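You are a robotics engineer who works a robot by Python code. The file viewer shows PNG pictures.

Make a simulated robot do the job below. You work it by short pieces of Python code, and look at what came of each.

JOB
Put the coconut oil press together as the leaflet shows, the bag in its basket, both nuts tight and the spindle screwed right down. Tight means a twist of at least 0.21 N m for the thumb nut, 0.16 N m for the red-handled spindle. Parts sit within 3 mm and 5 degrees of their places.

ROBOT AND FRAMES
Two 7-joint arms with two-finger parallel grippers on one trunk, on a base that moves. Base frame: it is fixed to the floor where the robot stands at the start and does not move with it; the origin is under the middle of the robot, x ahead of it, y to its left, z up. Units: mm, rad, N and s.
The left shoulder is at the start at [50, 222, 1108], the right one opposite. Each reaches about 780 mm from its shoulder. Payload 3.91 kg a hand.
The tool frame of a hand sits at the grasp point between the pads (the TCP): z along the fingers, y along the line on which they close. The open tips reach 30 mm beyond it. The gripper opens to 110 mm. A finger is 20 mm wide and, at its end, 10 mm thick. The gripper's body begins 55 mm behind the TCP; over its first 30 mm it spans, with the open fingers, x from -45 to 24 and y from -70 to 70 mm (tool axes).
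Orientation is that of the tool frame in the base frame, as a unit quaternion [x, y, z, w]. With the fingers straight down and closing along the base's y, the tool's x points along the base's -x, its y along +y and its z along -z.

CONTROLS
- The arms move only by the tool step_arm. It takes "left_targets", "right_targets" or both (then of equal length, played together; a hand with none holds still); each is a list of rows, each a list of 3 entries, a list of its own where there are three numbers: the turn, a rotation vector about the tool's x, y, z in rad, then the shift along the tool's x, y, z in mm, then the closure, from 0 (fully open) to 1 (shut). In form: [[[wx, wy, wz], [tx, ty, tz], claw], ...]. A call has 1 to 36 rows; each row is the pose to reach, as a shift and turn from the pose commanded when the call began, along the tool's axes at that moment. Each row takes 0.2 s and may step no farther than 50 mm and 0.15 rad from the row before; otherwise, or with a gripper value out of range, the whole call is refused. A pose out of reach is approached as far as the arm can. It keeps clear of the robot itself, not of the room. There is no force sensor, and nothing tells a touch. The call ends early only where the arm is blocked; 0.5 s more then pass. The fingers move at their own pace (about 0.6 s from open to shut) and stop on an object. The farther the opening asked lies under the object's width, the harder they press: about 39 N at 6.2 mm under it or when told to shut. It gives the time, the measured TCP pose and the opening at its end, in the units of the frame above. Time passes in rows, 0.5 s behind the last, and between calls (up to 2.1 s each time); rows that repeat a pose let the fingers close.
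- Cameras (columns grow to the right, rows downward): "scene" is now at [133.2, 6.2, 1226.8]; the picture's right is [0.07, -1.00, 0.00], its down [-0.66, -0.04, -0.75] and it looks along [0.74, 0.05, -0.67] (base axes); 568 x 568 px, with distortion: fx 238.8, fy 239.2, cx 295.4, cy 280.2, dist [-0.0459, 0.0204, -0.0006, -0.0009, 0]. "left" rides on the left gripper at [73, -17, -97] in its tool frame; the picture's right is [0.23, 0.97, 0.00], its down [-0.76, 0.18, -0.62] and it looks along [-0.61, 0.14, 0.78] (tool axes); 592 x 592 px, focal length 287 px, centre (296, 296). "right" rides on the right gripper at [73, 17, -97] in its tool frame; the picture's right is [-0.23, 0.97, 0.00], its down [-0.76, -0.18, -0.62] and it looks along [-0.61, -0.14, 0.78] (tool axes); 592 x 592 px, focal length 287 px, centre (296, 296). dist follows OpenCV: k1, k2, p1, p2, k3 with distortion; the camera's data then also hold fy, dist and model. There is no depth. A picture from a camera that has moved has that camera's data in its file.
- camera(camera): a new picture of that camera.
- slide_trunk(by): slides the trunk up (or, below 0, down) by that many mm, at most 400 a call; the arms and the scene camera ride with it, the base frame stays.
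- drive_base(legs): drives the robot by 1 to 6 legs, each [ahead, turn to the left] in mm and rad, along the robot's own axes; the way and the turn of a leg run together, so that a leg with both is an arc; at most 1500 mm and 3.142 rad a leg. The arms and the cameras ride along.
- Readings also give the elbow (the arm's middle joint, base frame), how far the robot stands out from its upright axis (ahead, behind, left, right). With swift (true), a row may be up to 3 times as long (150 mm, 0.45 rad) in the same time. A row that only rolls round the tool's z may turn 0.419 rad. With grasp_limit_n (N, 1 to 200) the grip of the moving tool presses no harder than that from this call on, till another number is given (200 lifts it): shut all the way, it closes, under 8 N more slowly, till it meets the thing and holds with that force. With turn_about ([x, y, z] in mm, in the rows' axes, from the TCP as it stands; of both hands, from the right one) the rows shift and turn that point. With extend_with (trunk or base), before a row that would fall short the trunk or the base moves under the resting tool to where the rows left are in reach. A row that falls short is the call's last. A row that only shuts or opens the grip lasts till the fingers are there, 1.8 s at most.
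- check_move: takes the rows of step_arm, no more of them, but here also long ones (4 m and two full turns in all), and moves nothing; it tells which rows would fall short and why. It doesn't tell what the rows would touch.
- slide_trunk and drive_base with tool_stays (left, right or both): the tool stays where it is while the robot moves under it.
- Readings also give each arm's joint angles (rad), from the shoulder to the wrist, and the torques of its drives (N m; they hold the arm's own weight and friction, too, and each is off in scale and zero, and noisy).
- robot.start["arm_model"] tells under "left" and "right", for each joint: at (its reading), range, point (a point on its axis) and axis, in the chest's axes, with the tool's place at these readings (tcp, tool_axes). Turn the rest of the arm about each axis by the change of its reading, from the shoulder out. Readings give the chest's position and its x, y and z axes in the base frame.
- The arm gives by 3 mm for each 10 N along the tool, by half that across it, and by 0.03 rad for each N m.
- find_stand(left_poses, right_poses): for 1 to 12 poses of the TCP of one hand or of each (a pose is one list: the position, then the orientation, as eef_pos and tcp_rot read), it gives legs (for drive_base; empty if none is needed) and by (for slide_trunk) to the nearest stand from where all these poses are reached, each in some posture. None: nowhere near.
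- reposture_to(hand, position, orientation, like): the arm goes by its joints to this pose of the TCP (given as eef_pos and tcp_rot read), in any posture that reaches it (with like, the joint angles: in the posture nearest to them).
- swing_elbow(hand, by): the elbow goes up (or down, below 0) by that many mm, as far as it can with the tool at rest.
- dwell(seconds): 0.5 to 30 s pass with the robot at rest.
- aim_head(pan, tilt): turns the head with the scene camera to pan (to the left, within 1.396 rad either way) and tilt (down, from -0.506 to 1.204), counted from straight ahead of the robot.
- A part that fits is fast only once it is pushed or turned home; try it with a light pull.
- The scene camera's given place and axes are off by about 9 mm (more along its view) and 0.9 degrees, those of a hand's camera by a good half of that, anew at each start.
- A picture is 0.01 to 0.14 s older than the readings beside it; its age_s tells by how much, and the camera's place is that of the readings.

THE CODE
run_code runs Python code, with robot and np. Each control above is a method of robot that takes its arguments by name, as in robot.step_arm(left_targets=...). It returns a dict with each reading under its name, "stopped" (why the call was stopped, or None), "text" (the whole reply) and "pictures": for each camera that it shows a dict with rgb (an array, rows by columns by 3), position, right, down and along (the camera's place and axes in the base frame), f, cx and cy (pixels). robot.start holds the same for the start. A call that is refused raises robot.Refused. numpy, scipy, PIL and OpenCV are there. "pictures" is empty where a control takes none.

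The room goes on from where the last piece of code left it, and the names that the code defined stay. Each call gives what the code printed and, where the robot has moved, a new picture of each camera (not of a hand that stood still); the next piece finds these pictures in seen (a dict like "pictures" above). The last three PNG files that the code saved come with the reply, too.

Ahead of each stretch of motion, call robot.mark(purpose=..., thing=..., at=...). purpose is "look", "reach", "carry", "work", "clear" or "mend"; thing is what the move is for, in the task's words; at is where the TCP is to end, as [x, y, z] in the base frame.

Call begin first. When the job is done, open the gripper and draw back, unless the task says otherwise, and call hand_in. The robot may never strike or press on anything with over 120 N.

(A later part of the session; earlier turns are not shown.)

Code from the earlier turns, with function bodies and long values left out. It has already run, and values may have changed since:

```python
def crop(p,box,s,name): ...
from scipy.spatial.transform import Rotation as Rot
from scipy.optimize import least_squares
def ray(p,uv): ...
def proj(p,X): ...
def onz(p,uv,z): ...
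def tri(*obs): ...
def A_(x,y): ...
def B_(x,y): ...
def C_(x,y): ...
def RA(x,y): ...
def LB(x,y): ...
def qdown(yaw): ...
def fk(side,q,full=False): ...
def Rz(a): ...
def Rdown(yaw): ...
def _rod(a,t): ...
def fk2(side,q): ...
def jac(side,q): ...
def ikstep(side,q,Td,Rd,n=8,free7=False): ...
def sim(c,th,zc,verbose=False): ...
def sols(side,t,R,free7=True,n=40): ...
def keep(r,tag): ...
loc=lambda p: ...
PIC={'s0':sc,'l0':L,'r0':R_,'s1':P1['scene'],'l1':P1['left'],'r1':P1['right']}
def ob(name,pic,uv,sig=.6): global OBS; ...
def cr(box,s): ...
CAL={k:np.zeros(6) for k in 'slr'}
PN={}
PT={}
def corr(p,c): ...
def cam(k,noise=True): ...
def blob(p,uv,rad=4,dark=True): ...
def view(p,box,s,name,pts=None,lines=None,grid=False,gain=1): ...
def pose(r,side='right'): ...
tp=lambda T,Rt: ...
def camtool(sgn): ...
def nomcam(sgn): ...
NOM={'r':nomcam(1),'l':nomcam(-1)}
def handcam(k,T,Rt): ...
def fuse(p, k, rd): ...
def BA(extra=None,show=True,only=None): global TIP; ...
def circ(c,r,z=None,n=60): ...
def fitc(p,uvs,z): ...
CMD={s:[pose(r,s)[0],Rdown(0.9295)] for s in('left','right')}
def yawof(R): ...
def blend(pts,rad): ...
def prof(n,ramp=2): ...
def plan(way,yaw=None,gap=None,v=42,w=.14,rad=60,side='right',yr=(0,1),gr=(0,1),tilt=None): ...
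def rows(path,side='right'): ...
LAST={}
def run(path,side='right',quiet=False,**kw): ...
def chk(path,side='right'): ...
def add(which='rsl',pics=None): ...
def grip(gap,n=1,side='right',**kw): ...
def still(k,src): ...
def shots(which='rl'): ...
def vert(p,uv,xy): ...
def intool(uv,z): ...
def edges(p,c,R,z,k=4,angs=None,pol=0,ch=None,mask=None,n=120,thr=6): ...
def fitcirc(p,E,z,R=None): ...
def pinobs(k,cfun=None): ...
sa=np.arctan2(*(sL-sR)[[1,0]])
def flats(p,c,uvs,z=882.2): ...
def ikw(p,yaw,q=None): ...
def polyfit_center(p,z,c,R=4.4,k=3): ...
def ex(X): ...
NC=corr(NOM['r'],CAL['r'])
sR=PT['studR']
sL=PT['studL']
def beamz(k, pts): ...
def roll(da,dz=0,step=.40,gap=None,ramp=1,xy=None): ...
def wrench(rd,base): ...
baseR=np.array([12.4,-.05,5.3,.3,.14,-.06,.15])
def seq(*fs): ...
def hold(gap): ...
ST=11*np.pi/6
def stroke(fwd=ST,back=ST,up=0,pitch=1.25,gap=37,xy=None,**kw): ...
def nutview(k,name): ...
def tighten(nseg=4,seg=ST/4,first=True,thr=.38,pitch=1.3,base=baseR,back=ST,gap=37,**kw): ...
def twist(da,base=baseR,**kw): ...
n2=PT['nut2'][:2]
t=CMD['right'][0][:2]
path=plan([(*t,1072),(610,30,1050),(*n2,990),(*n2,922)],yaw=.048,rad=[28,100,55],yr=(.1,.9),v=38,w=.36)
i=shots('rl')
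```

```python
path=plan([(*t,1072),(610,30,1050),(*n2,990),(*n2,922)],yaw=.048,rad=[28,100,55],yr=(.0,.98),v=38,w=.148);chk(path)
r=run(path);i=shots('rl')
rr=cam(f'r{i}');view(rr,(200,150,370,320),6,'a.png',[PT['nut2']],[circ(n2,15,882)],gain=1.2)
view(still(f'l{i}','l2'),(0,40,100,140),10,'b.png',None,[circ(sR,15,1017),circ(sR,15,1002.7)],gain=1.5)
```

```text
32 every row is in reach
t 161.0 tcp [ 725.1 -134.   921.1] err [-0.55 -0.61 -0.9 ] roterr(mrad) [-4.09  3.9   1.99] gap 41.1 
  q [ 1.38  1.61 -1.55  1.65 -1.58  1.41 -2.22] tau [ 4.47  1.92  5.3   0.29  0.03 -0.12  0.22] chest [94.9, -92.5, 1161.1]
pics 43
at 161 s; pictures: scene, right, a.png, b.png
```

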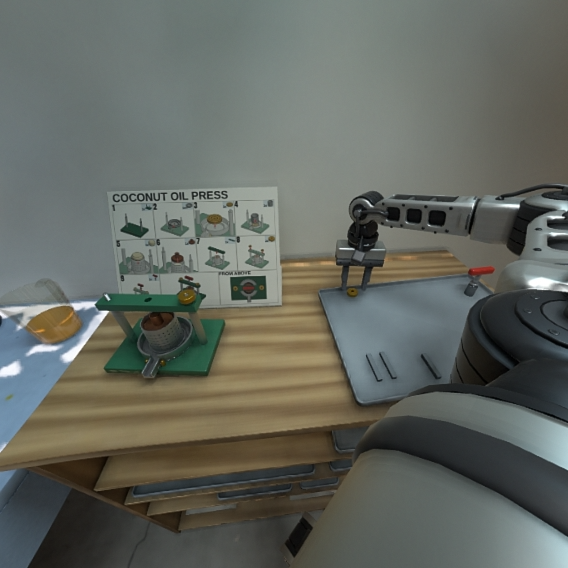

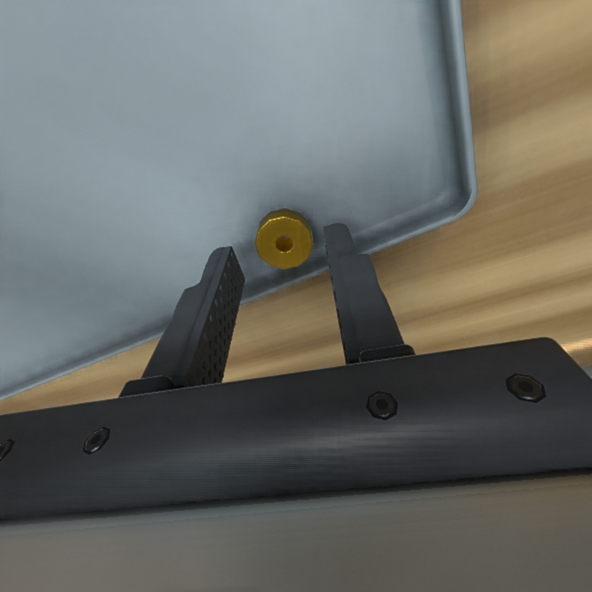

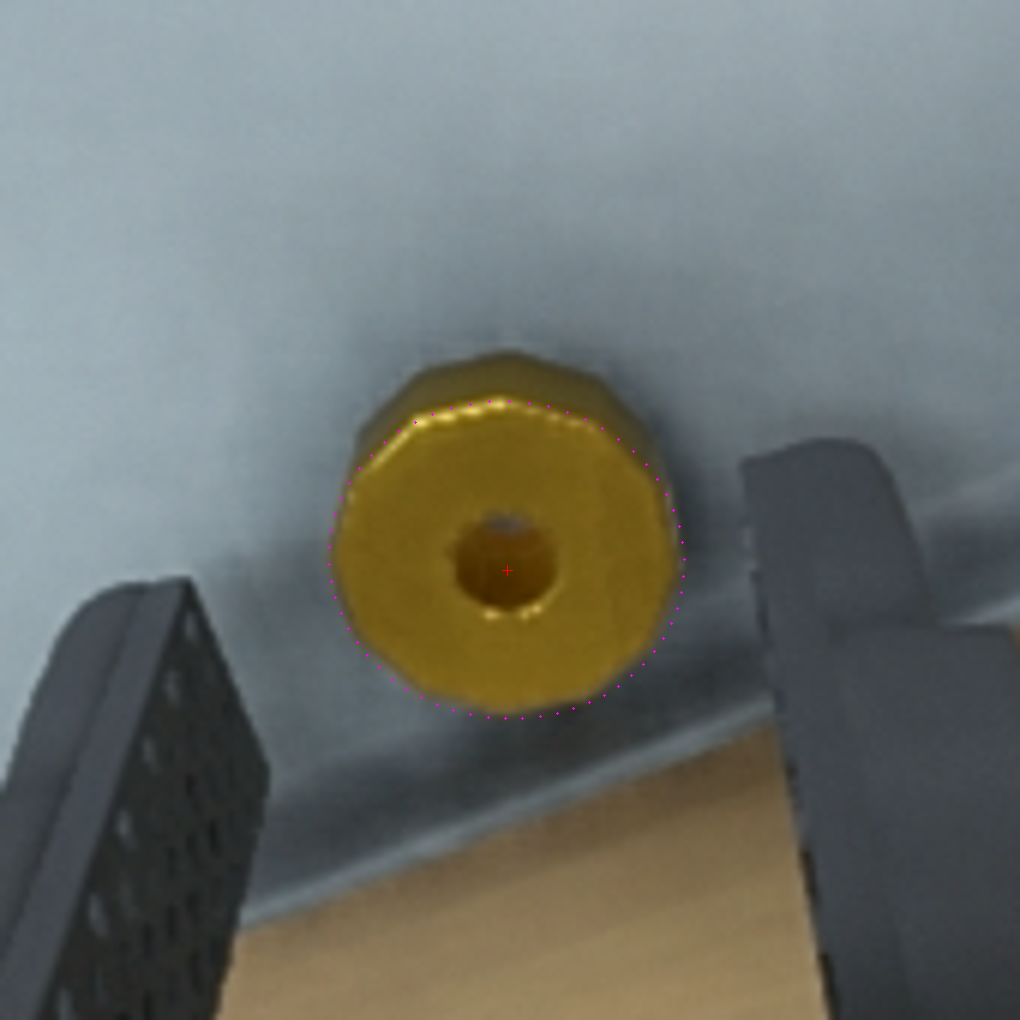

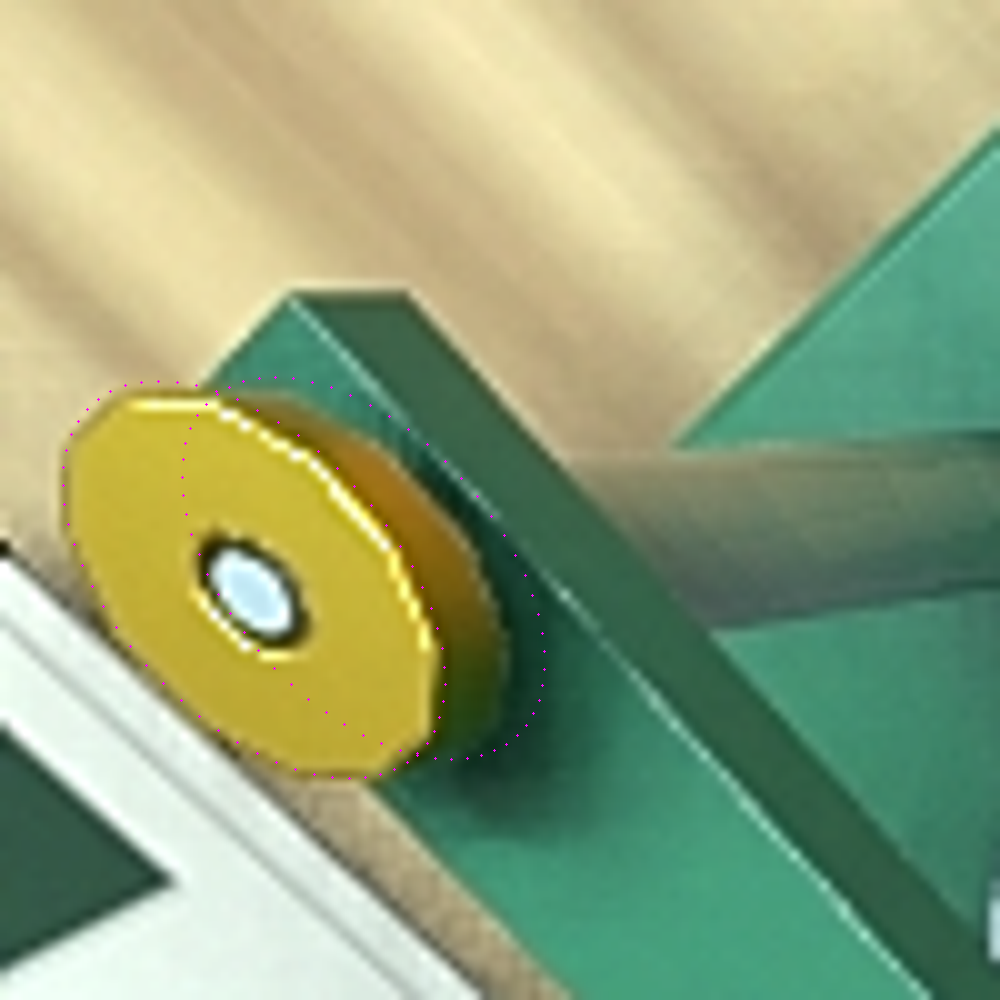

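```python
a43=cr((200,150),6);r43=cam('r43')
X=onz(r43,a43(501,400),881.6);print('polygon bottom',vert(r43,a43(507,350),X))
zt=NC['position'][2]+r43['position'][2]-882.0
h=intool(a43(506,563),zt);print(h, onz(r43,a43(506,563),882),n2)
view(cam('s3'),(325,283,365,315),25,'a.png',gain=1.5)
T,R=CMD['right'];d=R@[h[0]*.8,h[1]*.8,0];g=T[:2]+d[:2]
r=run(plan([(*g,915),(*g,903)],v=10,gap=38,rad=4));r=grip(0);i=shots('r')
NCt=dict(NC,rgb=PIC[f'r{i}']['rgb']);zt=NC['position'][2]+cam(f'r{i}')['position'][2]-882.0;print(zt,polyfit_center(NCt,zt,(0,0)))
nutview(f'r{i}','b.png')
```

```text
polygon bottom 871.1876274742625
[-1.12  0.73 39.42] [ 724.93 -133.37  882.  ] [ 725.65 -133.39]
t 161.8 tcp [ 725.8 -132.5  902.4] err [-0.71  0.27 -0.6 ] roterr(mrad) [-2.09  3.95  1.99] gap 38.2 
  q [ 1.35  1.59 -1.58  1.62 -1.58  1.35 -2.23] tau [ 5.19  3.05  5.49  0.57  0.09 -0.06  0.08] chest [94.9, -92.5, 1161.1]
t 162.3 tcp [ 725.8 -132.5  902.3] err [-0.71  0.27 -0.7 ] roterr(mrad) [-2.09  3.95  1.99] gap 27.8 
  q [ 1.35  1.59 -1.58  1.62 -1.58  1.35 -2.23] tau [ 4.97  2.61  5.32 -0.03  0.15 -0.03  0.14] chest [94.9, -92.5, 1161.1]
pics 44
20.82003921139801 (array([1.22, 0.12]), np.float64(4.32), 0.07, 102)
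at 162 s; pictures: scene, right, a.png, b.png
```

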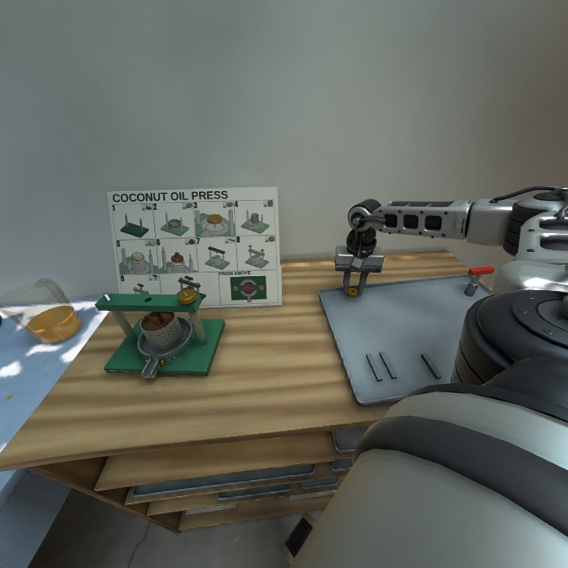

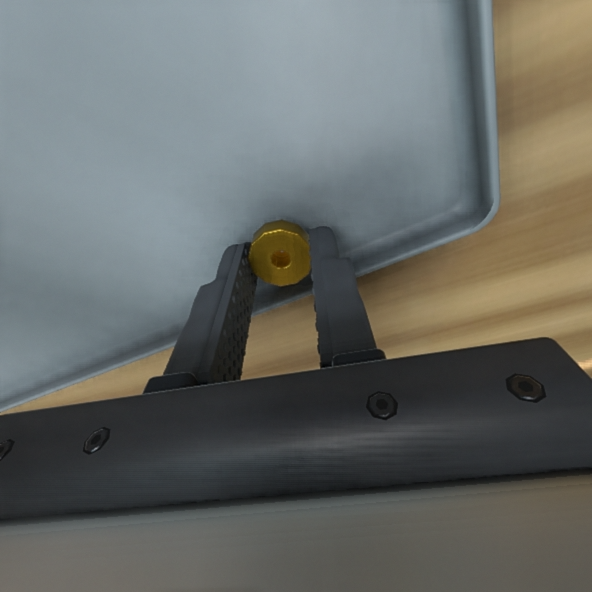

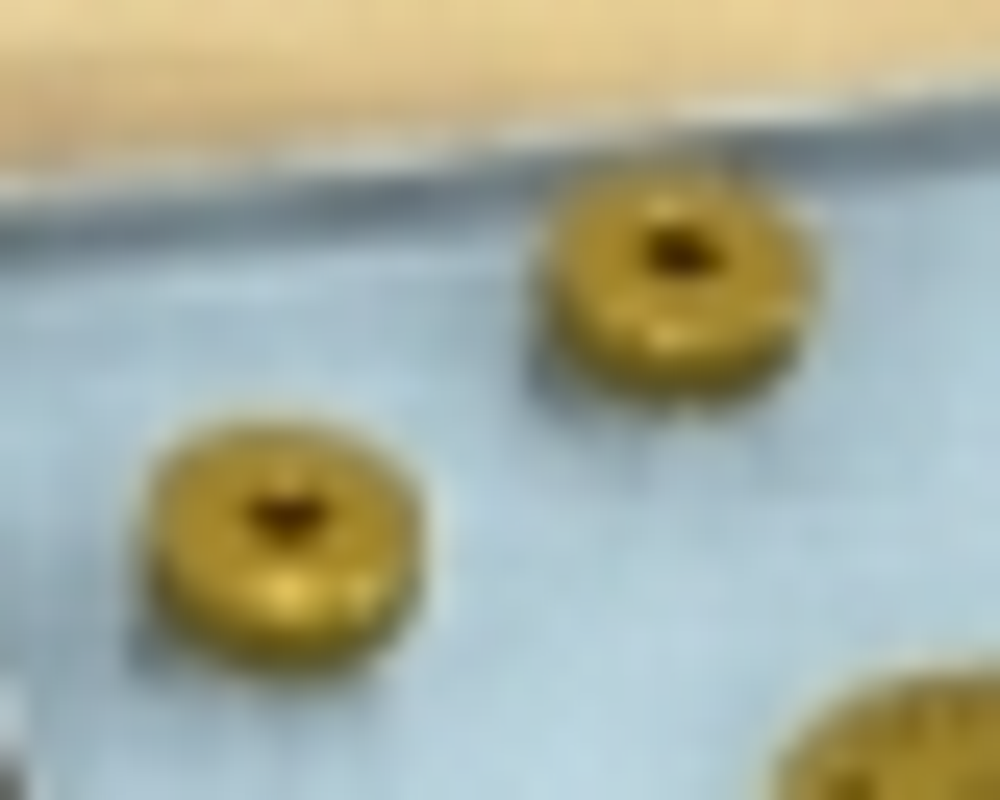

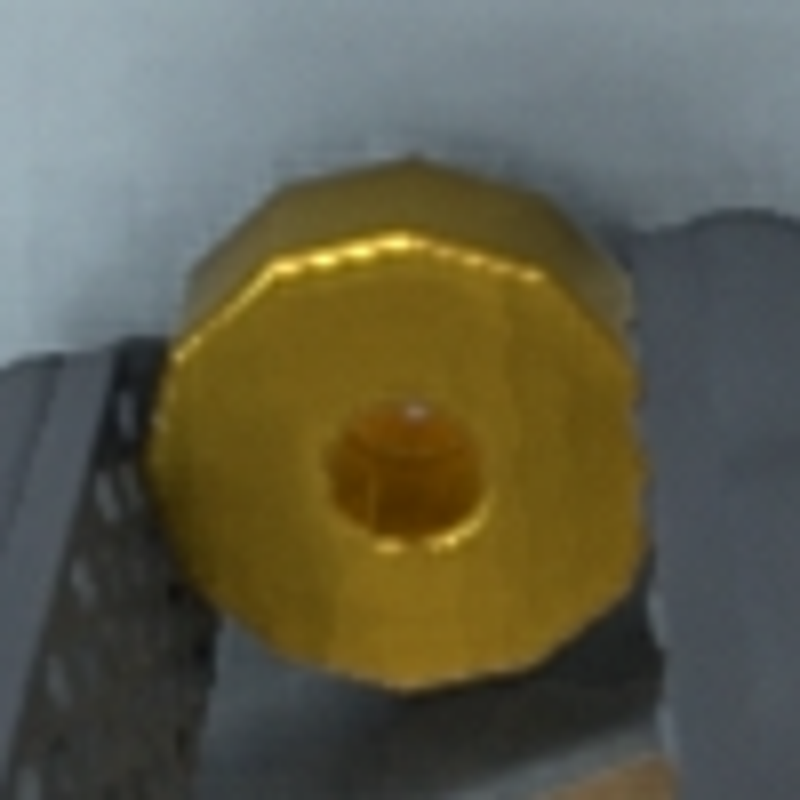

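```python
hn=np.array([1.2,.1,0]);y0=1.18
t=sL[:2]-(Rdown(y0)@hn)[:2]
robot.mark(purpose='carry',thing='second thumb nut onto the left stud',at=[*t,1044])
path=plan([(*CMD['right'][0][:2],1000),(590,70,1085),(*t,1088),(*t,1062)],yaw=y0,rad=[60,120,24],yr=(.1,.9));chk(path)
r=run(path);r=robot.dwell(seconds=.5);LAST['r']=r;print(pose(r)[0],r['right_joint torques']);i=shots('rs')
view(cam(f'r{i}'),(160,0,460,380),3.3,'a.png',[PT[k] for k in('mC','studL','pinBL','pinFL','pinFR','pinBR','cBL','cFL')],[circ(sL,4,1002.7)],gain=1.2)
```

```text
18 every row is in reach
t 166.4 tcp [ 494.4  351.1 1061.7] err [-0.78 -0.88 -0.3 ] roterr(mrad) [ 3.89 -2.21  1.  ] gap 27.8 
  q [ 1.72 -0.04 -1.49  0.53 -1.56  1.73 -2.82] tau [15.79 -0.08  2.95  0.31  0.12 -0.1   0.23] chest [95.3, -91.9, 1159.1]
[ 494.3  351.1 1062. ] [16.25, 0.57, 3.04, 0.45, 0.16, -0.04, 0.08]
pics 45
at 167 s; pictures: scene, right, a.png
```

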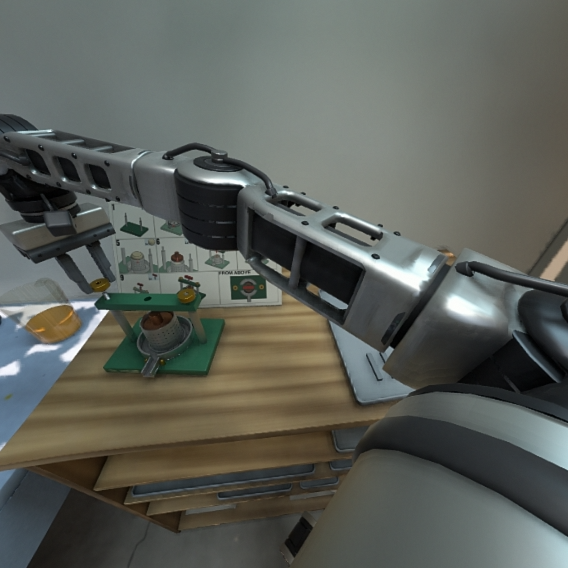

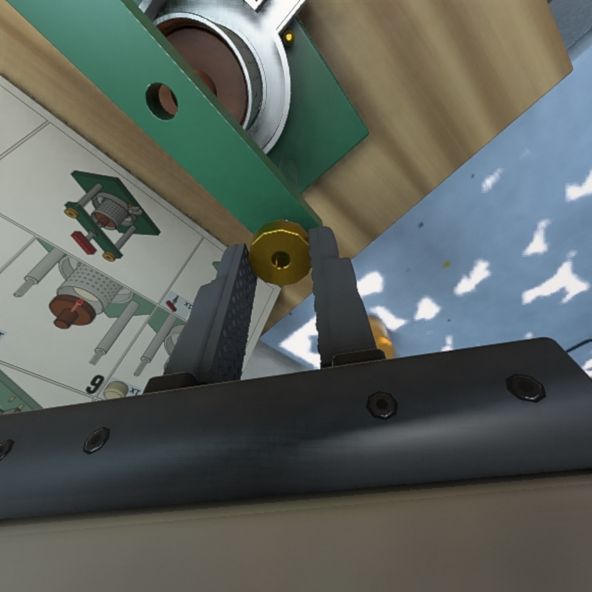

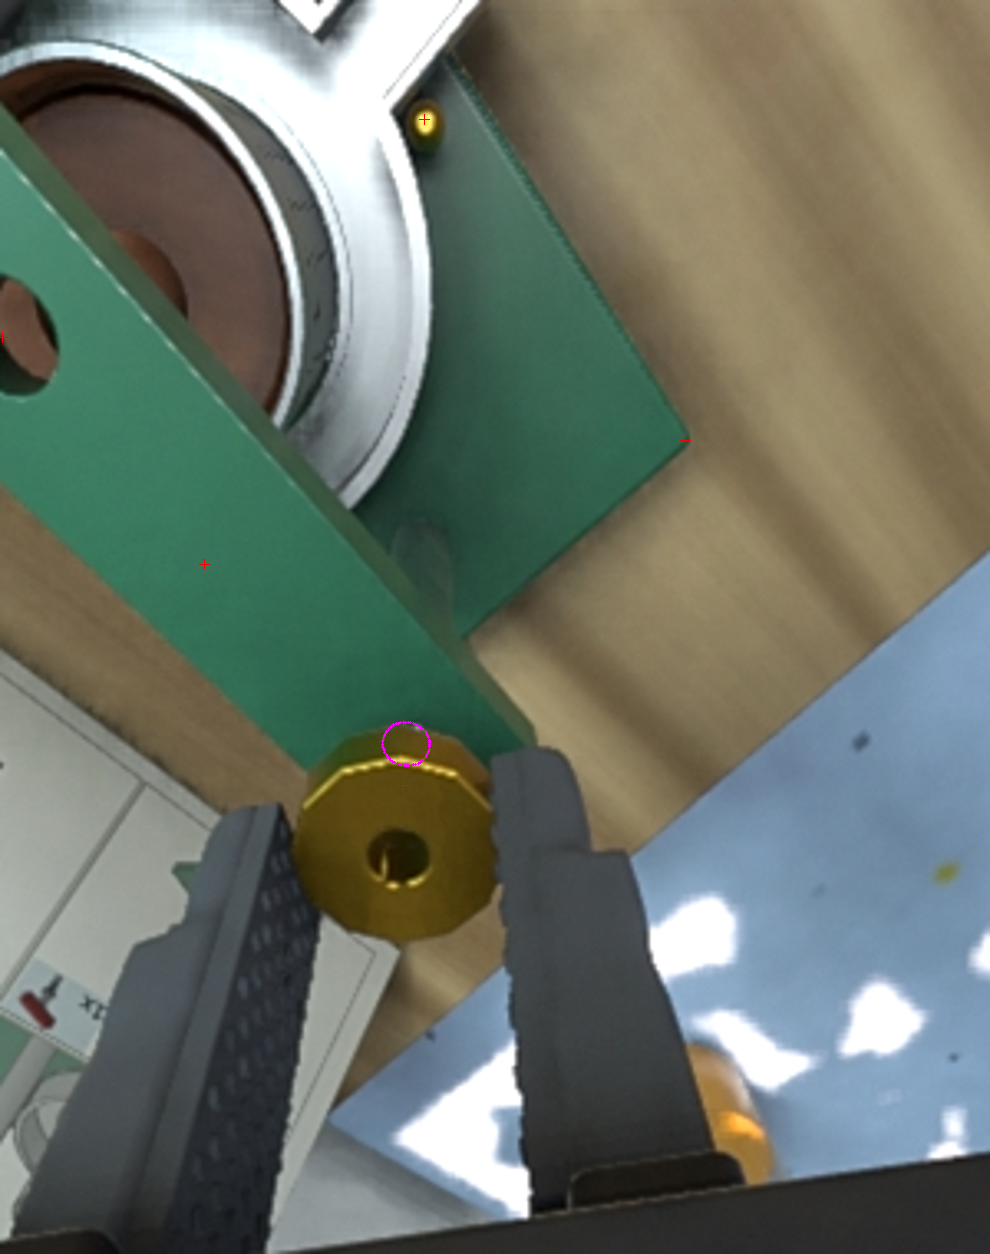

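```python
a45=cr((160,0),3.3);r45=cam('r45')
GR=(-.7,1,-.3)
E=edges(r45,PT['mC'],6,1002.66,5,None,ch=GR,pol=1,thr=2);m=fitcirc(r45,E,1002.66);print(m,PT['mC'])
ob('mC','r45',proj(r45,(*m[0],1002.66))[0],.4);ob('pinFL','r45',a45(425,122),.5);ob('cFL','r45',a45(689,438),1)
r36=cam('r36');E=edges(r36,PT['mC'],6,1002.66,6,None,ch=GR,pol=1,thr=2);m=fitcirc(r36,E,1002.66);print(m)
BA(ex,only=['mC','studL']);r45=cam('r45');NC=corr(NOM['r'],CAL['r']);sL=PT['studL']
zn=r45['position'][2]+NC['position'][2]-20.6
nh=fitcirc(r45,edges(r45,onz(r45,a45(399,858),zn),4.4,zn,3,None,pol=1),zn);print('nut',zn,nh,'stud',sL,PN['r45'])
bl=lambda s:[np.r_[PT['mC'][:2]+s*np.array([np.sin(sa),-np.cos(sa)])+d*np.array([np.cos(sa),np.sin(sa)]),1002.66] for d in np.arange(0,94,4)]
view(r45,(230,170,340,290),9,'a.png',None,[circ(sL,4,1002.7),bl(15.7),bl(-15.7)],gain=1.5)
```

```text
(array([503.28, 274.49]), np.float64(6.58), 0.08, 120) [ 503.64  274.22 1002.66]
(array([503.36, 274.86]), np.float64(6.55), 0.04, 120)
s [-2.33 -4.82 -9.84] [ 0.08 -0.08  0.41]
l [-1.86 -0.87  7.81] [0.17 0.41 0.54]
r [5.68 0.46 8.09] [-0.15  0.6  -0.11]
tip [ 9.36 56.22 27.44] cost 89.23524641761826 [[0.3, -0.0], [-0.7, 0.1], [0.1, -0.4], [0.3, 0.2], [-0.1, 0.7], [0.1, 0.3], [-0.4, -0.8], [0.1, -0.4]]
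mC [ 503.54  274.18 1002.54] {'r30': 0.1, 'l2': 0.2, 'r45': 0.1}
studL [ 494.59  350.95 1017.68] {'s0': 0.3, 'l0': 0.4, 'r2': 0.5, 's2': 0.2, 'r19': 0.2, 'r28': 0.4, 'r30': 0.0}
nut 1041.7905589960476 (array([493.66, 349.29]), np.float64(4.22), 0.03, 119) stud [ 494.59  350.95 1017.68] [-0.18  0.09 -0.23  0.   -0.    0.  ]
at 167 s; pictures: a.png
```

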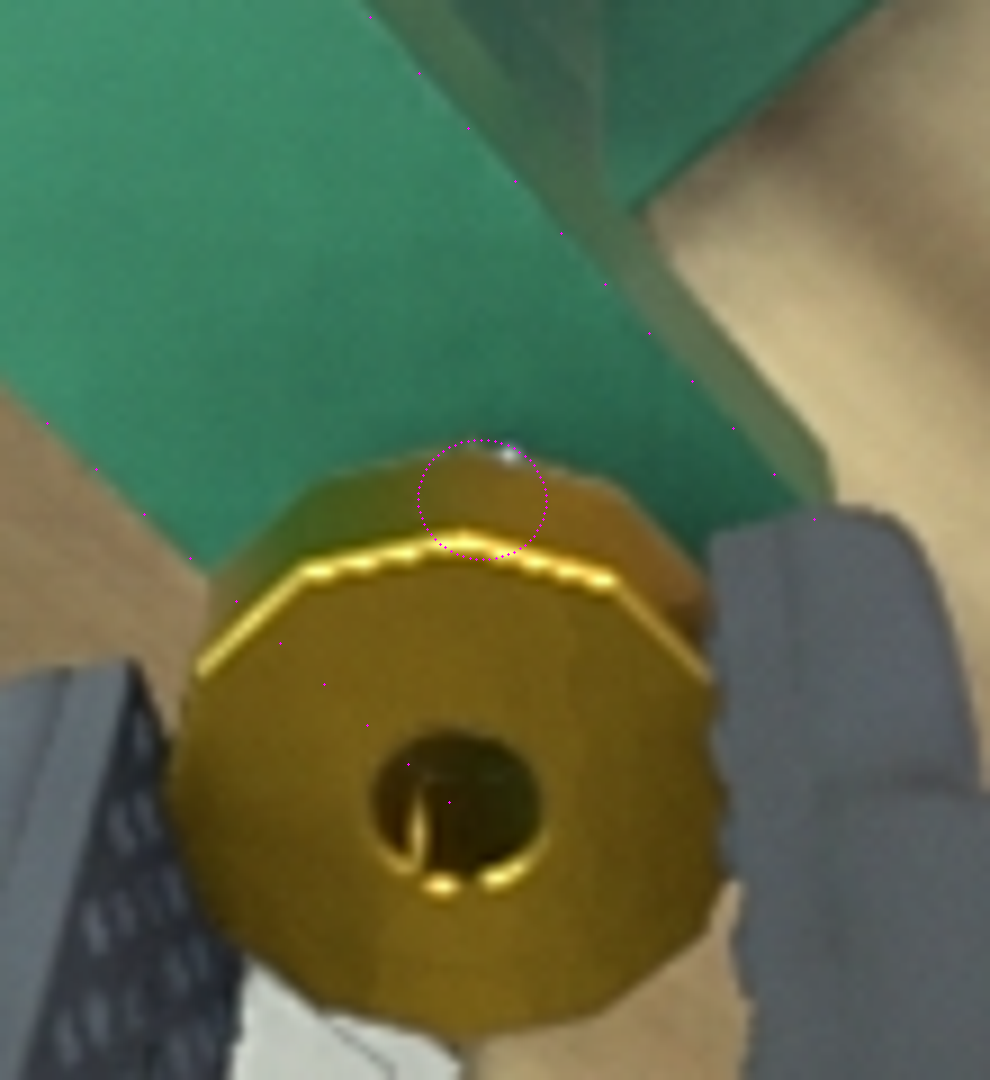

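```python
baseL=np.array([16.0,.2,3.0,.38,.14,-.07,.15])
t=CMD['right'][0][:2]+[.85,1.5]
r=run(plan([(*t,1058),(*t,1047.5)],v=4,rad=2));w=wrench(r,baseL);print(w)
if r['right_eef_pos'][2]<1049.3 and w[2]<3:
    robot.mark(purpose='work',thing='second thumb nut, screw it tight',at=[*t,1037])
    r=run(plan([(*t,1043)],v=2.5));print(wrench(r,baseL))
i=shots('r');nutview(f'r{i}','a.png')
```

```text
t 168.3 tcp [ 495.3  353.4 1053.9] err [-0.73 -0.08  6.4 ] roterr(mrad) [ 7.77 -4.42  1.  ] gap 27.8 
  q [ 1.7  -0.05 -1.49  0.5  -1.57  1.71 -2.84] tau [ 8.17 -0.13  1.35  1.06  0.28 -0.03  0.21] chest [95.1, -92.7, 1158.7]
[ 0.98  0.03 13.9  -0.    0.04  0.05]
pics 46
at 168 s; pictures: scene, right, a.png
```

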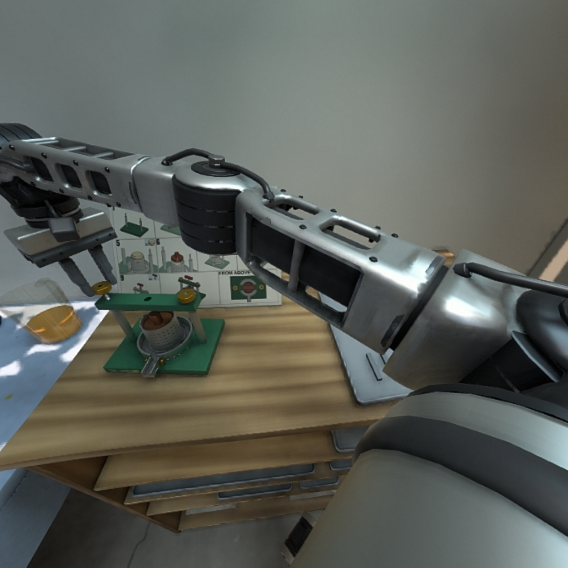

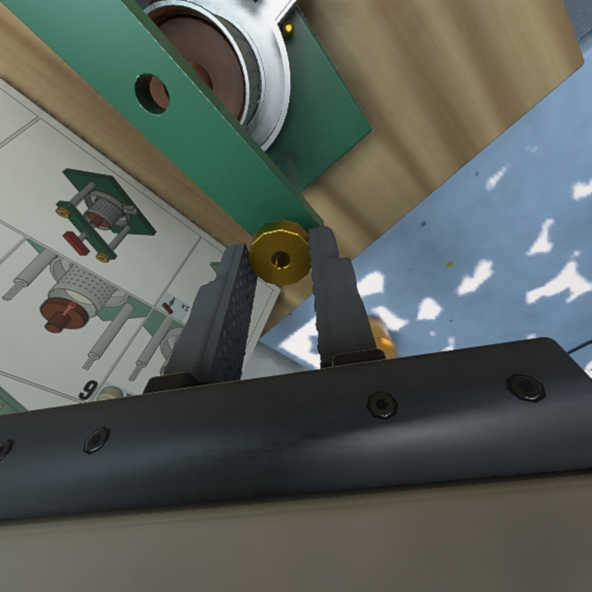

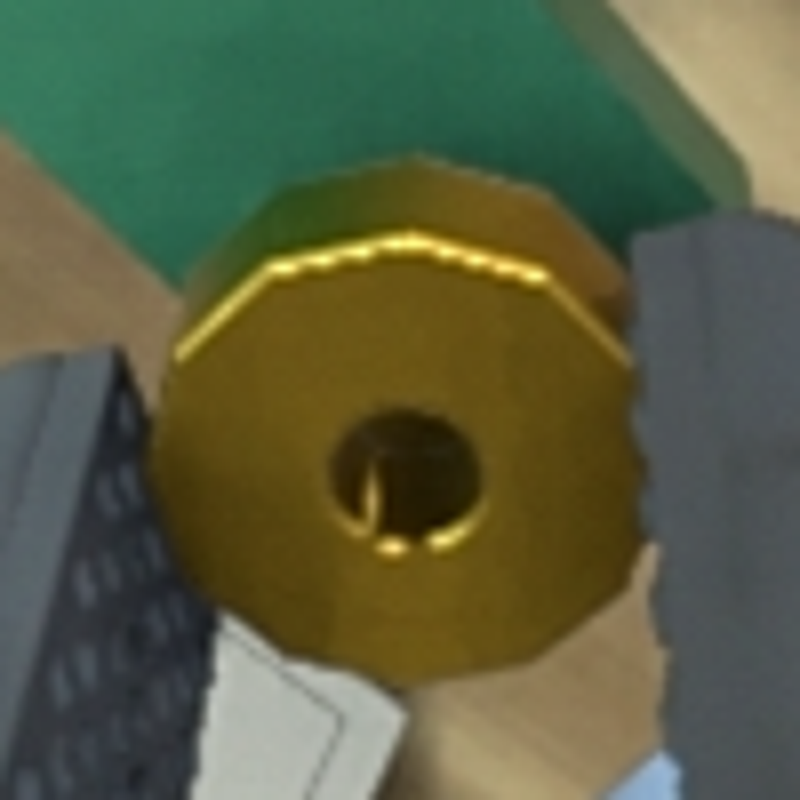

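```python
def locate(k,mC0=None,base=()):
    p=cam(k);E=edges(p,PT['mC'],6.5,1002.6,6,None,ch=GR,pol=1,thr=2);m=fitcirc(p,E,1002.6);return m
r46=cam('r46');m=locate('r46');print(m,locate('r45'))
ob('mC','r46',proj(r46,(*m[0],1002.6))[0],.3)
YL=np.array([1,.6,-1.2]);b=blob(dict(rgb=(PIC['r46']['rgb']@YL)[:,:,None]),(289,27),3,False);print(b,blob(dict(rgb=(PIC['r45']['rgb']@YL)[:,:,None]),(289,36),3,False),a45(425,122));ob('pinFL','r46',b,.5)
view(r46,(340,100,400,160),10,'b.png',[PT['cFL']],None,gain=1.5)
BA(ex,only=['mC','studL']);r46=cam('r46');print(PN['r46'])
zn=r46['position'][2]+NC['position'][2]-20.6
nh=fitcirc(r46,edges(r46,onz(r46,(280.5,259.5),zn),4.4,zn,3,None,pol=1),zn);print('nut',zn,nh,'stud',PT['studL'])
view(r46,(130,60,340,290),5,'a.png',[PT['mC']],[circ(sL,4,1002.7),bl(15.7),bl(-15.7),circ(PT['mC'],6.55)],gain=1.5)
view(cam('s45'),(85,270,135,320),18,'c.png',[sL],None,gain=1.5)
```

```text
(array([502.4 , 274.28]), np.float64(6.59), 0.07, 120) (array([503.48, 274.18]), np.float64(6.59), 0.07, 120)
[288.26  27.5 ] [288.55  36.68] (288.28787878787875, 36.46969696969697)
s [-2.29 -4.82 -9.84] [ 0.07 -0.09  0.4 ]
l [-1.87 -0.89  7.87] [0.17 0.42 0.54]
r [5.63 0.45 8.14] [-0.14  0.61 -0.12]
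tip [ 9.36 56.21 27.47] cost 90.02526004837293 [[0.3, -0.0], [-0.7, 0.1], [0.2, -0.4], [0.4, 0.3], [-0.0, 0.7], [0.1, 0.3], [-0.4, -0.7], [0.1, -0.4]]
mC [ 503.41  274.16 1002.38] {'r30': 0.1, 'l2': 0.3, 'r45': 0.0, 'r46': 0.1}
studL [ 494.49  350.95 1017.61] {'s0': 0.3, 'l0': 0.4, 'r2': 0.5, 's2': 0.2, 'r19': 0.2, 'r28': 0.4, 'r30': 0.0}
[-0.56  0.5  -0.03 -0.   -0.   -0.  ]
nut 1033.1726089985389 (array([495.43, 351.9 ]), np.float64(4.24), 0.04, 118) stud [ 494.49  350.95 1017.61]
at 168 s; pictures: b.png, a.png, c.png
```

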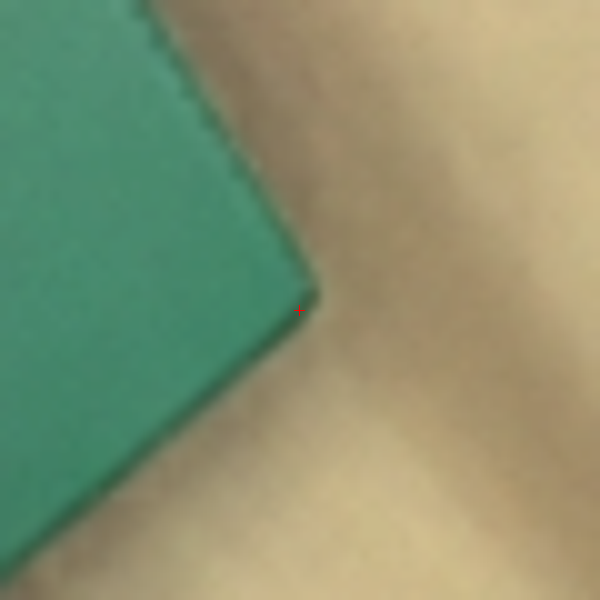

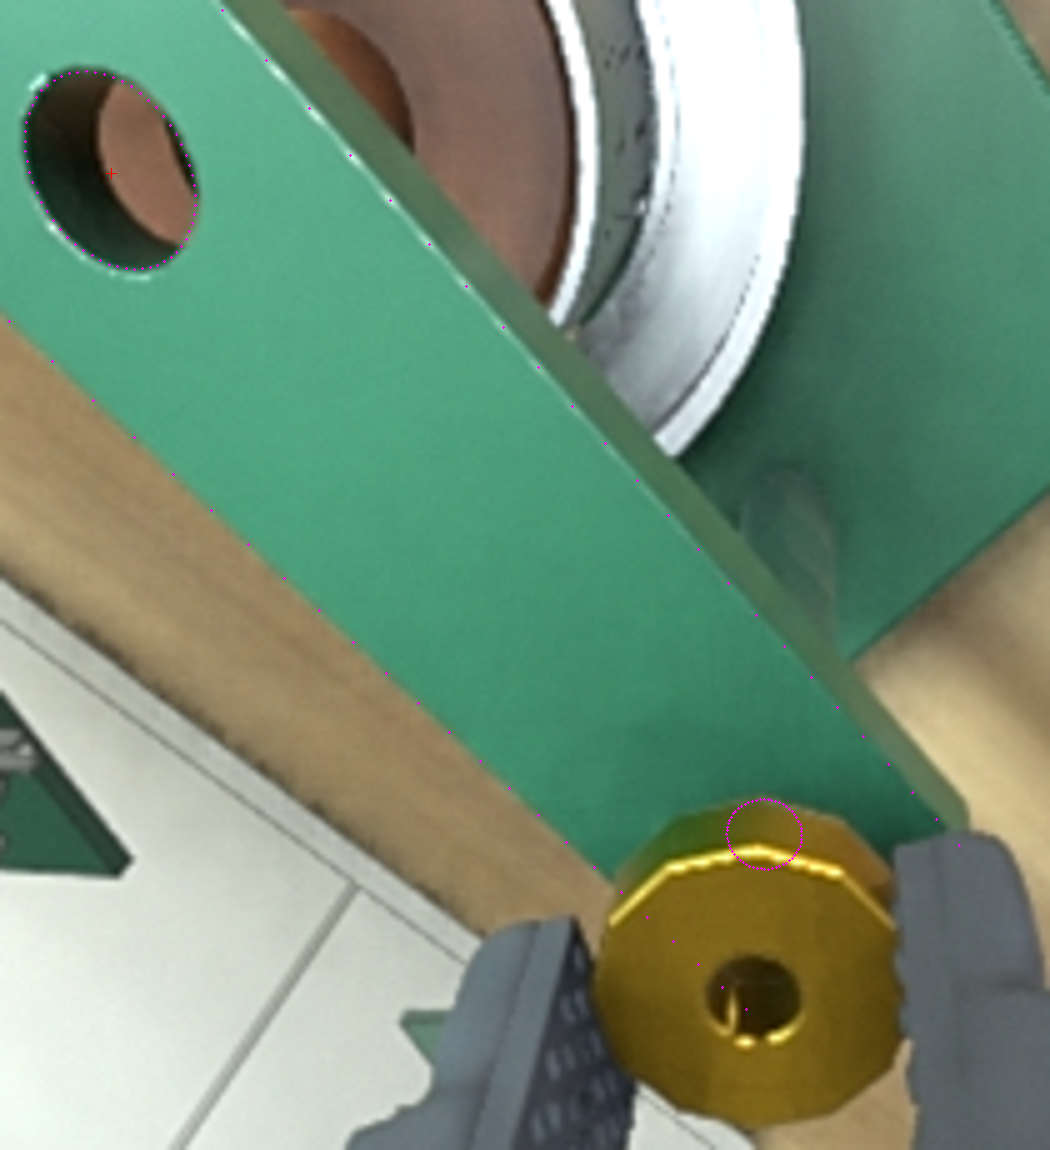

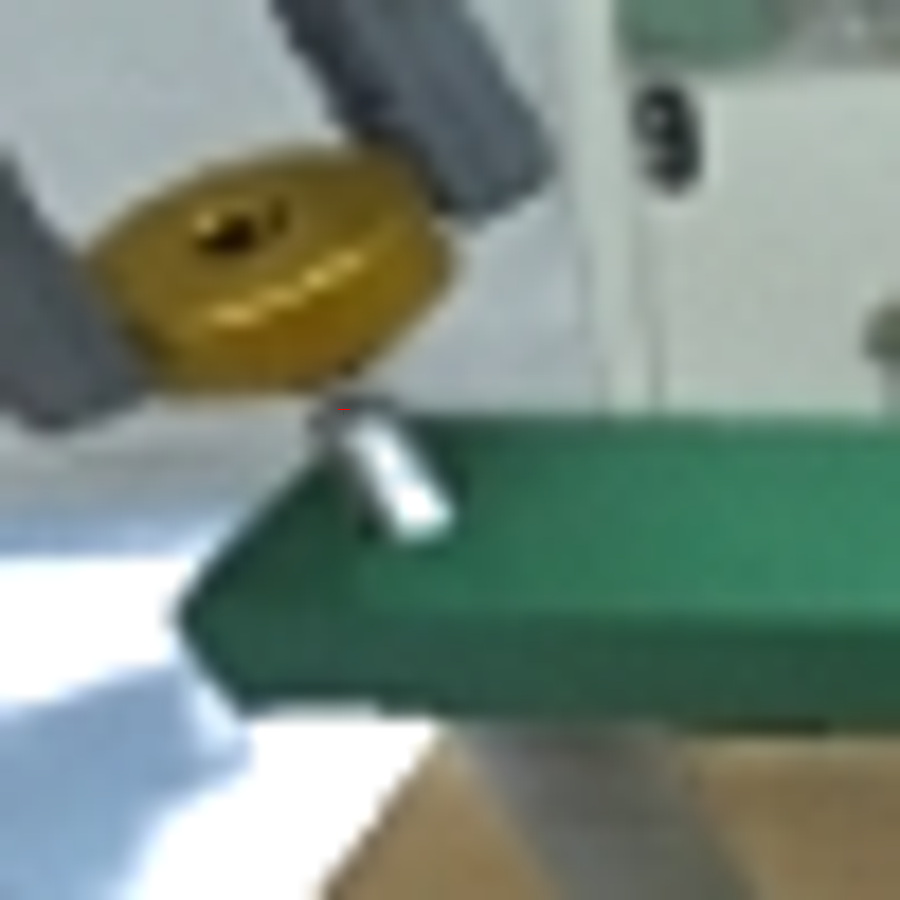

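```python
robot.mark(purpose='mend',thing='second thumb nut onto the left stud',at=[*(t+[-.8,-.9]),1044])
t=CMD['right'][0][:2]+[-.8,-.9]
r=run(plan([(*CMD['right'][0][:2],1053),(*t,1055)],v=3.5,rad=1.5));print(wrench(r,baseL));i=shots('r')
def quickloc(k,extra=()):
    # refit only this picture's small pose error from the centre hole and a pin
    p0=corr(PIC[k],CAL['r']);m=locate(k);obs=[(PT['mC'],proj(p0,(*m[0],1002.6))[0],.3)]
    u=proj(p0,PT['pinFL'])[0];g=dict(rgb=(PIC[k]['rgb']@YL)[:,:,None]);b=blob(g,blob(g,u,4,False),3,False);obs.append((PT['pinFL'],b,.5))
    s=least_squares(lambda d:np.r_[d/np.r_[[.7]*3,[.0015]*3],np.concatenate([(proj(corr(PIC[k],CAL['r']+d),X)[0]-uv)/sg for X,uv,sg in obs])],np.zeros(6),x_scale=np.r_[[1]*3,[.002]*3]);PN[k]=s.x;return cam(k)
p=quickloc(f'r{i}');zn=p['position'][2]+NC['position'][2]-20.7
nh=fitcirc(p,edges(p,onz(p,(280.5,259.5),zn),4.4,zn,3,None,pol=1),zn);print('nut',zn,nh,'stud',PT['studL'])
```

```text
t 169.4 tcp [ 495.4  351.3 1054.2] err [ 0.17 -1.28 -0.8 ] roterr(mrad) [ 5.55 -1.1  -0.67] gap 27.8 
  q [ 1.7  -0.04 -1.49  0.52 -1.57  1.72 -2.83] tau [16.49 -0.37  3.13  0.1   0.16  0.01  0.12] chest [95.8, -91.8, 1159.4]
[ 0.11  0.3  -0.96  0.01 -0.   -0.03]
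pics 47
nut 1033.246842108502 (array([494.55, 350.53]), np.float64(4.22), 0.03, 118) stud [ 494.49  350.95 1017.61]
at 169 s; pictures: scene
```

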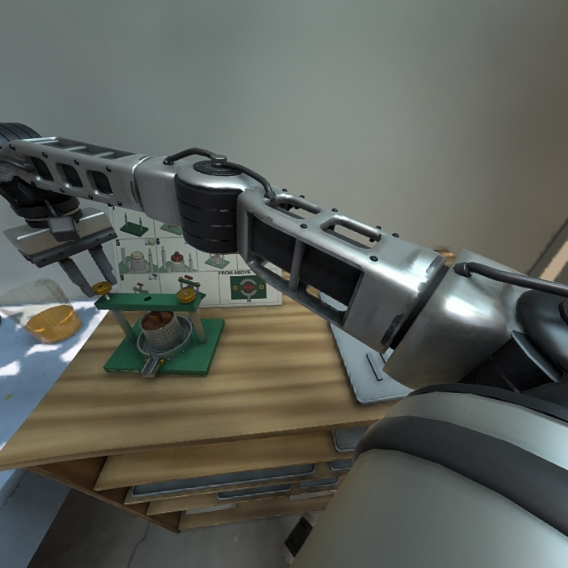

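```python
r=run(plan([(*t,1049.5)],v=2.5));w=wrench(r,baseL);print(w)
if r['right_eef_pos'][2]<1051.5 and w[2]<3:
    robot.mark(purpose='work',thing='second thumb nut, screw it tight',at=[*t,1037])
    r=run(plan([(*t,1043.5)],v=2.5));print(wrench(r,baseL))
i=shots('r');nutview(f'r{i}','a.png')
```

```text
t 170.5 tcp [ 494.2  353.  1048.5] err [-1.03  0.42 -1.  ] roterr(mrad) [ 2.78 -0.55 -0.67] gap 27.8 
  q [ 1.7  -0.04 -1.5   0.53 -1.57  1.71 -2.82] tau [15.65  0.67  3.02  0.52  0.11 -0.11  0.17] chest [95.9, -91.7, 1159.5]
[-0.15 -0.13  0.51 -0.01 -0.01  0.02]
t 171.5 tcp [ 494.9  353.2 1044.5] err [-0.33  0.62  1.  ] roterr(mrad) [ 2.78 -0.55 -0.67] gap 27.8 
  q [ 1.69 -0.03 -1.5   0.53 -1.57  1.7  -2.82] tau [14.33  0.5   2.5   0.83  0.13  0.04  0.24] chest [95.7, -91.8, 1159.6]
[ 0.3   0.5   2.96 -0.    0.04  0.08]
pics 48
at 172 s; pictures: scene, right, a.png
```

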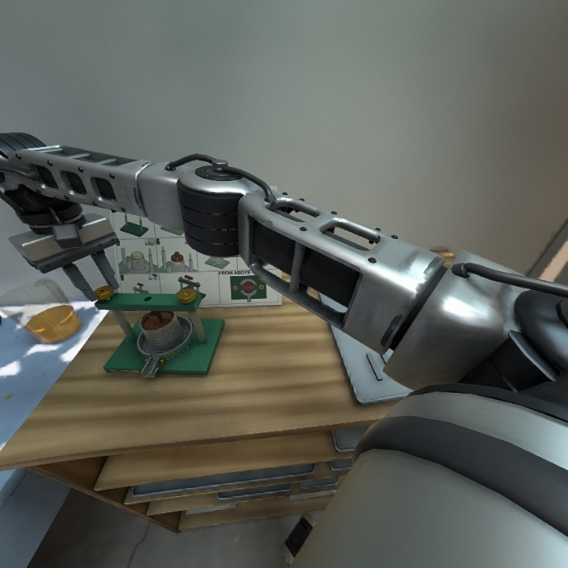

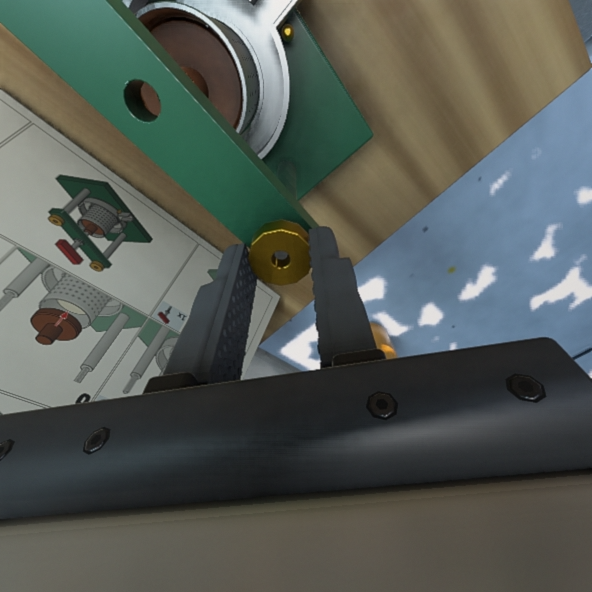

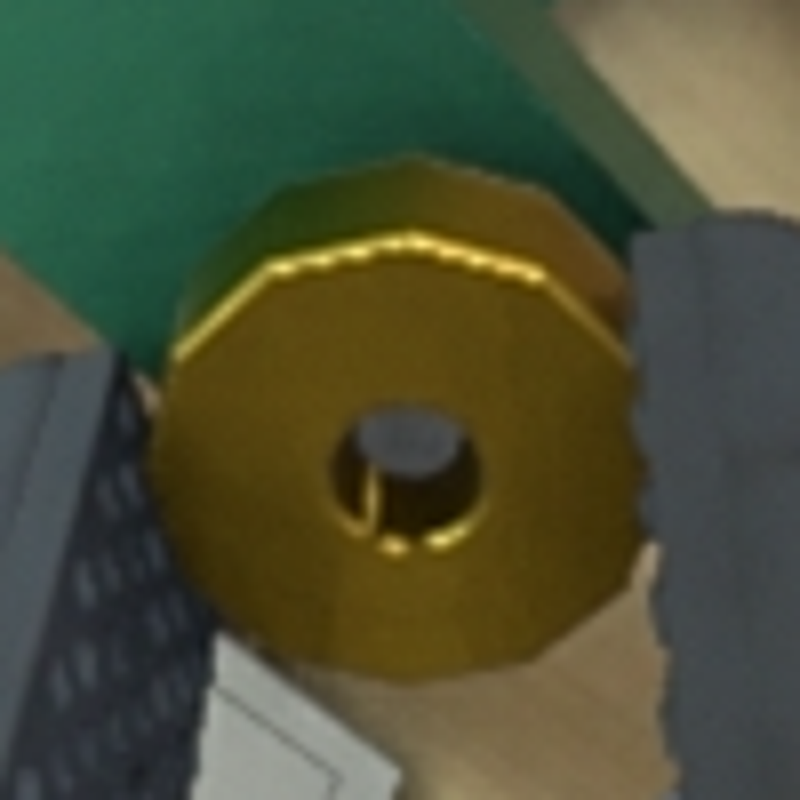

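```python
T0,R0=CMD['right'];cen=T0+R0@hn
p=roll(5.70,-1.3,step=.40);p=[(np.r_[(cen-R@hn)[:2],T[2]],R,c,y) for T,R,c,y in p]
try:r=run(p,grasp_limit_n=14)
except robot.Refused as e:
    print(e);r=run(roll(5.70,-1.3,step=.40,xy=(cen-T0)[:2]),grasp_limit_n=14)
print(wrench(r,baseL));i=shots('r');nutview(f'r{i}','a.png')
```

```text
t 175.1 tcp [ 494.   352.7 1043.5] err [-0.55 -0.01  1.3 ] roterr(mrad) [ 4.36 -1.    0.2 ] gap 28.6 
  q [ 1.69 -0.03 -1.52  0.55 -1.55  1.7   2.89] tau [13.95 -0.21  2.6   0.61  0.31  0.05  0.2 ] chest [95.8, -91.8, 1159.5]
[0.9  0.48 3.48 0.   0.01 0.05]
pics 49
at 175 s; pictures: scene, right, a.png
```

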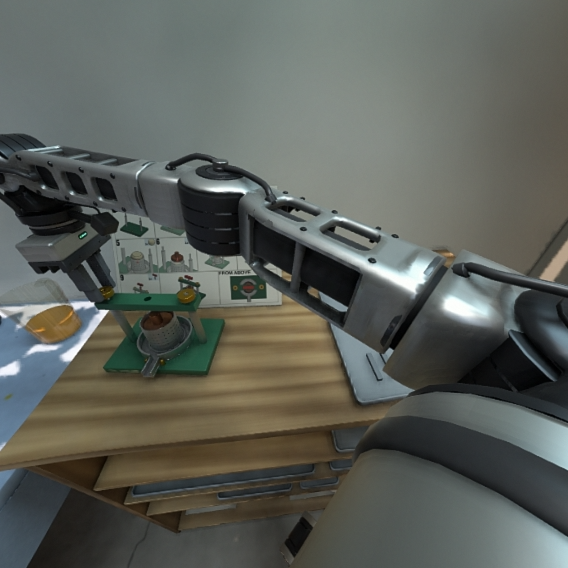

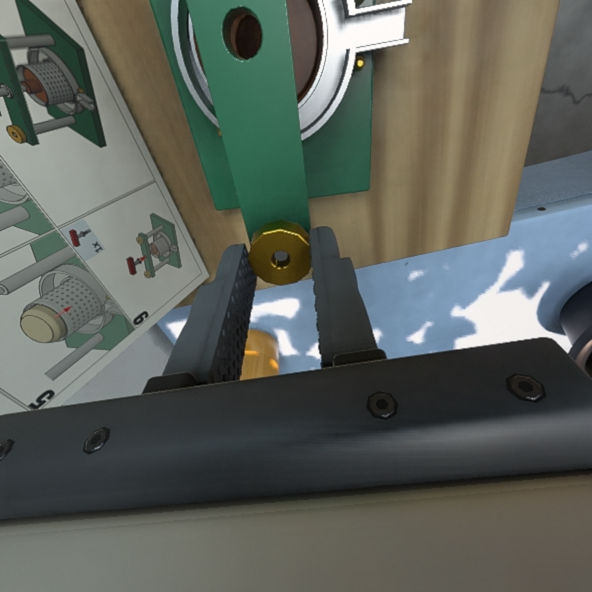

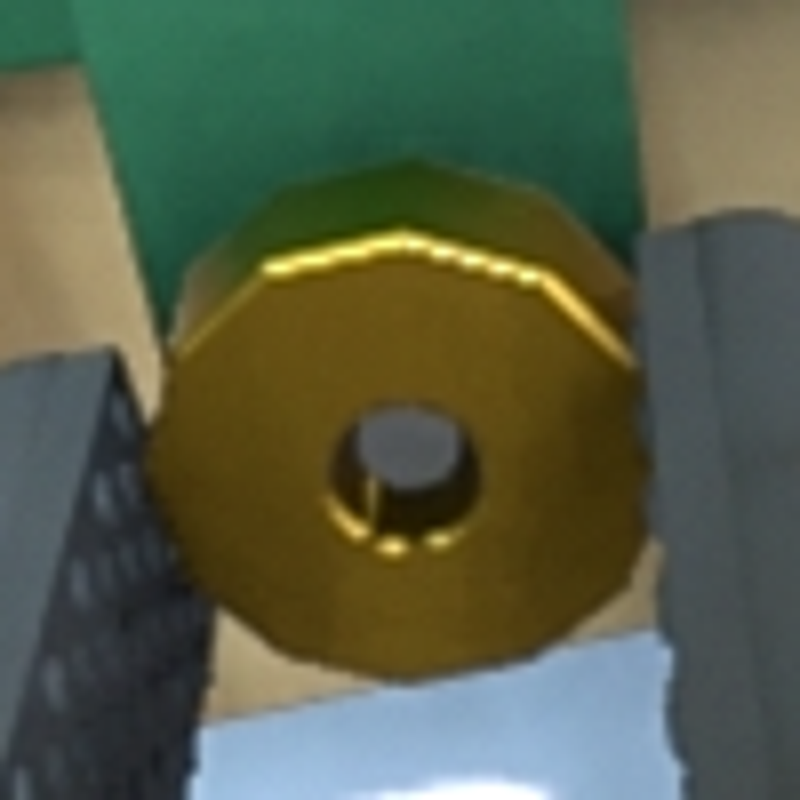

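```python
xy=cen[:2]-CMD['right'][0][:2]+[.1,0]
for j in range(3):
    r=stroke(up=1.5 if j==0 else 0,xy=xy if j==0 else None,pitch=1.3,grasp_limit_n=13);print(wrench(r,baseL));i=shots('r');nutview(f'r{i}','abc'[j]+'.png')
    if r['right_joint torques'][6]>.32 or r['right_finger_gap']>29.1:print('resistance');break
```

```text
t 183.1 tcp [ 494.6  351.6 1042.5] err [-0.18  0.09 -0.01] roterr(mrad) [ 0.27 -2.82 -5.44] gap 28.7 
  q [ 1.7  -0.02 -1.55  0.56 -1.52  1.69  2.9 ] tau [14.83 -0.45  2.44  0.64  0.2   0.06  0.17] chest [95.8, -91.9, 1159.5]
[0.57 0.51 2.34 0.01 0.05 0.02]
pics 50
t 191.1 tcp [ 494.6  351.7 1040.2] err [-0.18  0.19 -1.12] roterr(mrad) [-4.09 -1.81  0.2 ] gap 28.7 
  q [ 1.7  -0.03 -1.56  0.55 -1.51  1.69  2.89] tau [15.93  0.4   3.11 -0.08  0.19 -0.03  0.23] chest [95.8, -91.8, 1159.5]
[-0.05  0.21 -0.14 -0.01 -0.05  0.09]
pics 51
t 199.1 tcp [ 494.5  351.5 1040.4] err [-0.28 -0.01  0.27] roterr(mrad) [-4.09 -1.82 -1.08] gap 28.7 
  q [ 1.7  -0.02 -1.57  0.56 -1.5   1.68  2.89] tau [16.21 -0.74  3.62  0.58  0.45 -0.57  0.25] chest [95.8, -92.0, 1159.5]
[ 1.28 -2.38 -0.24 -0.   -0.02  0.1 ]
pics 52
at 199 s; pictures: scene, right, a.png, b.png, c.png
```

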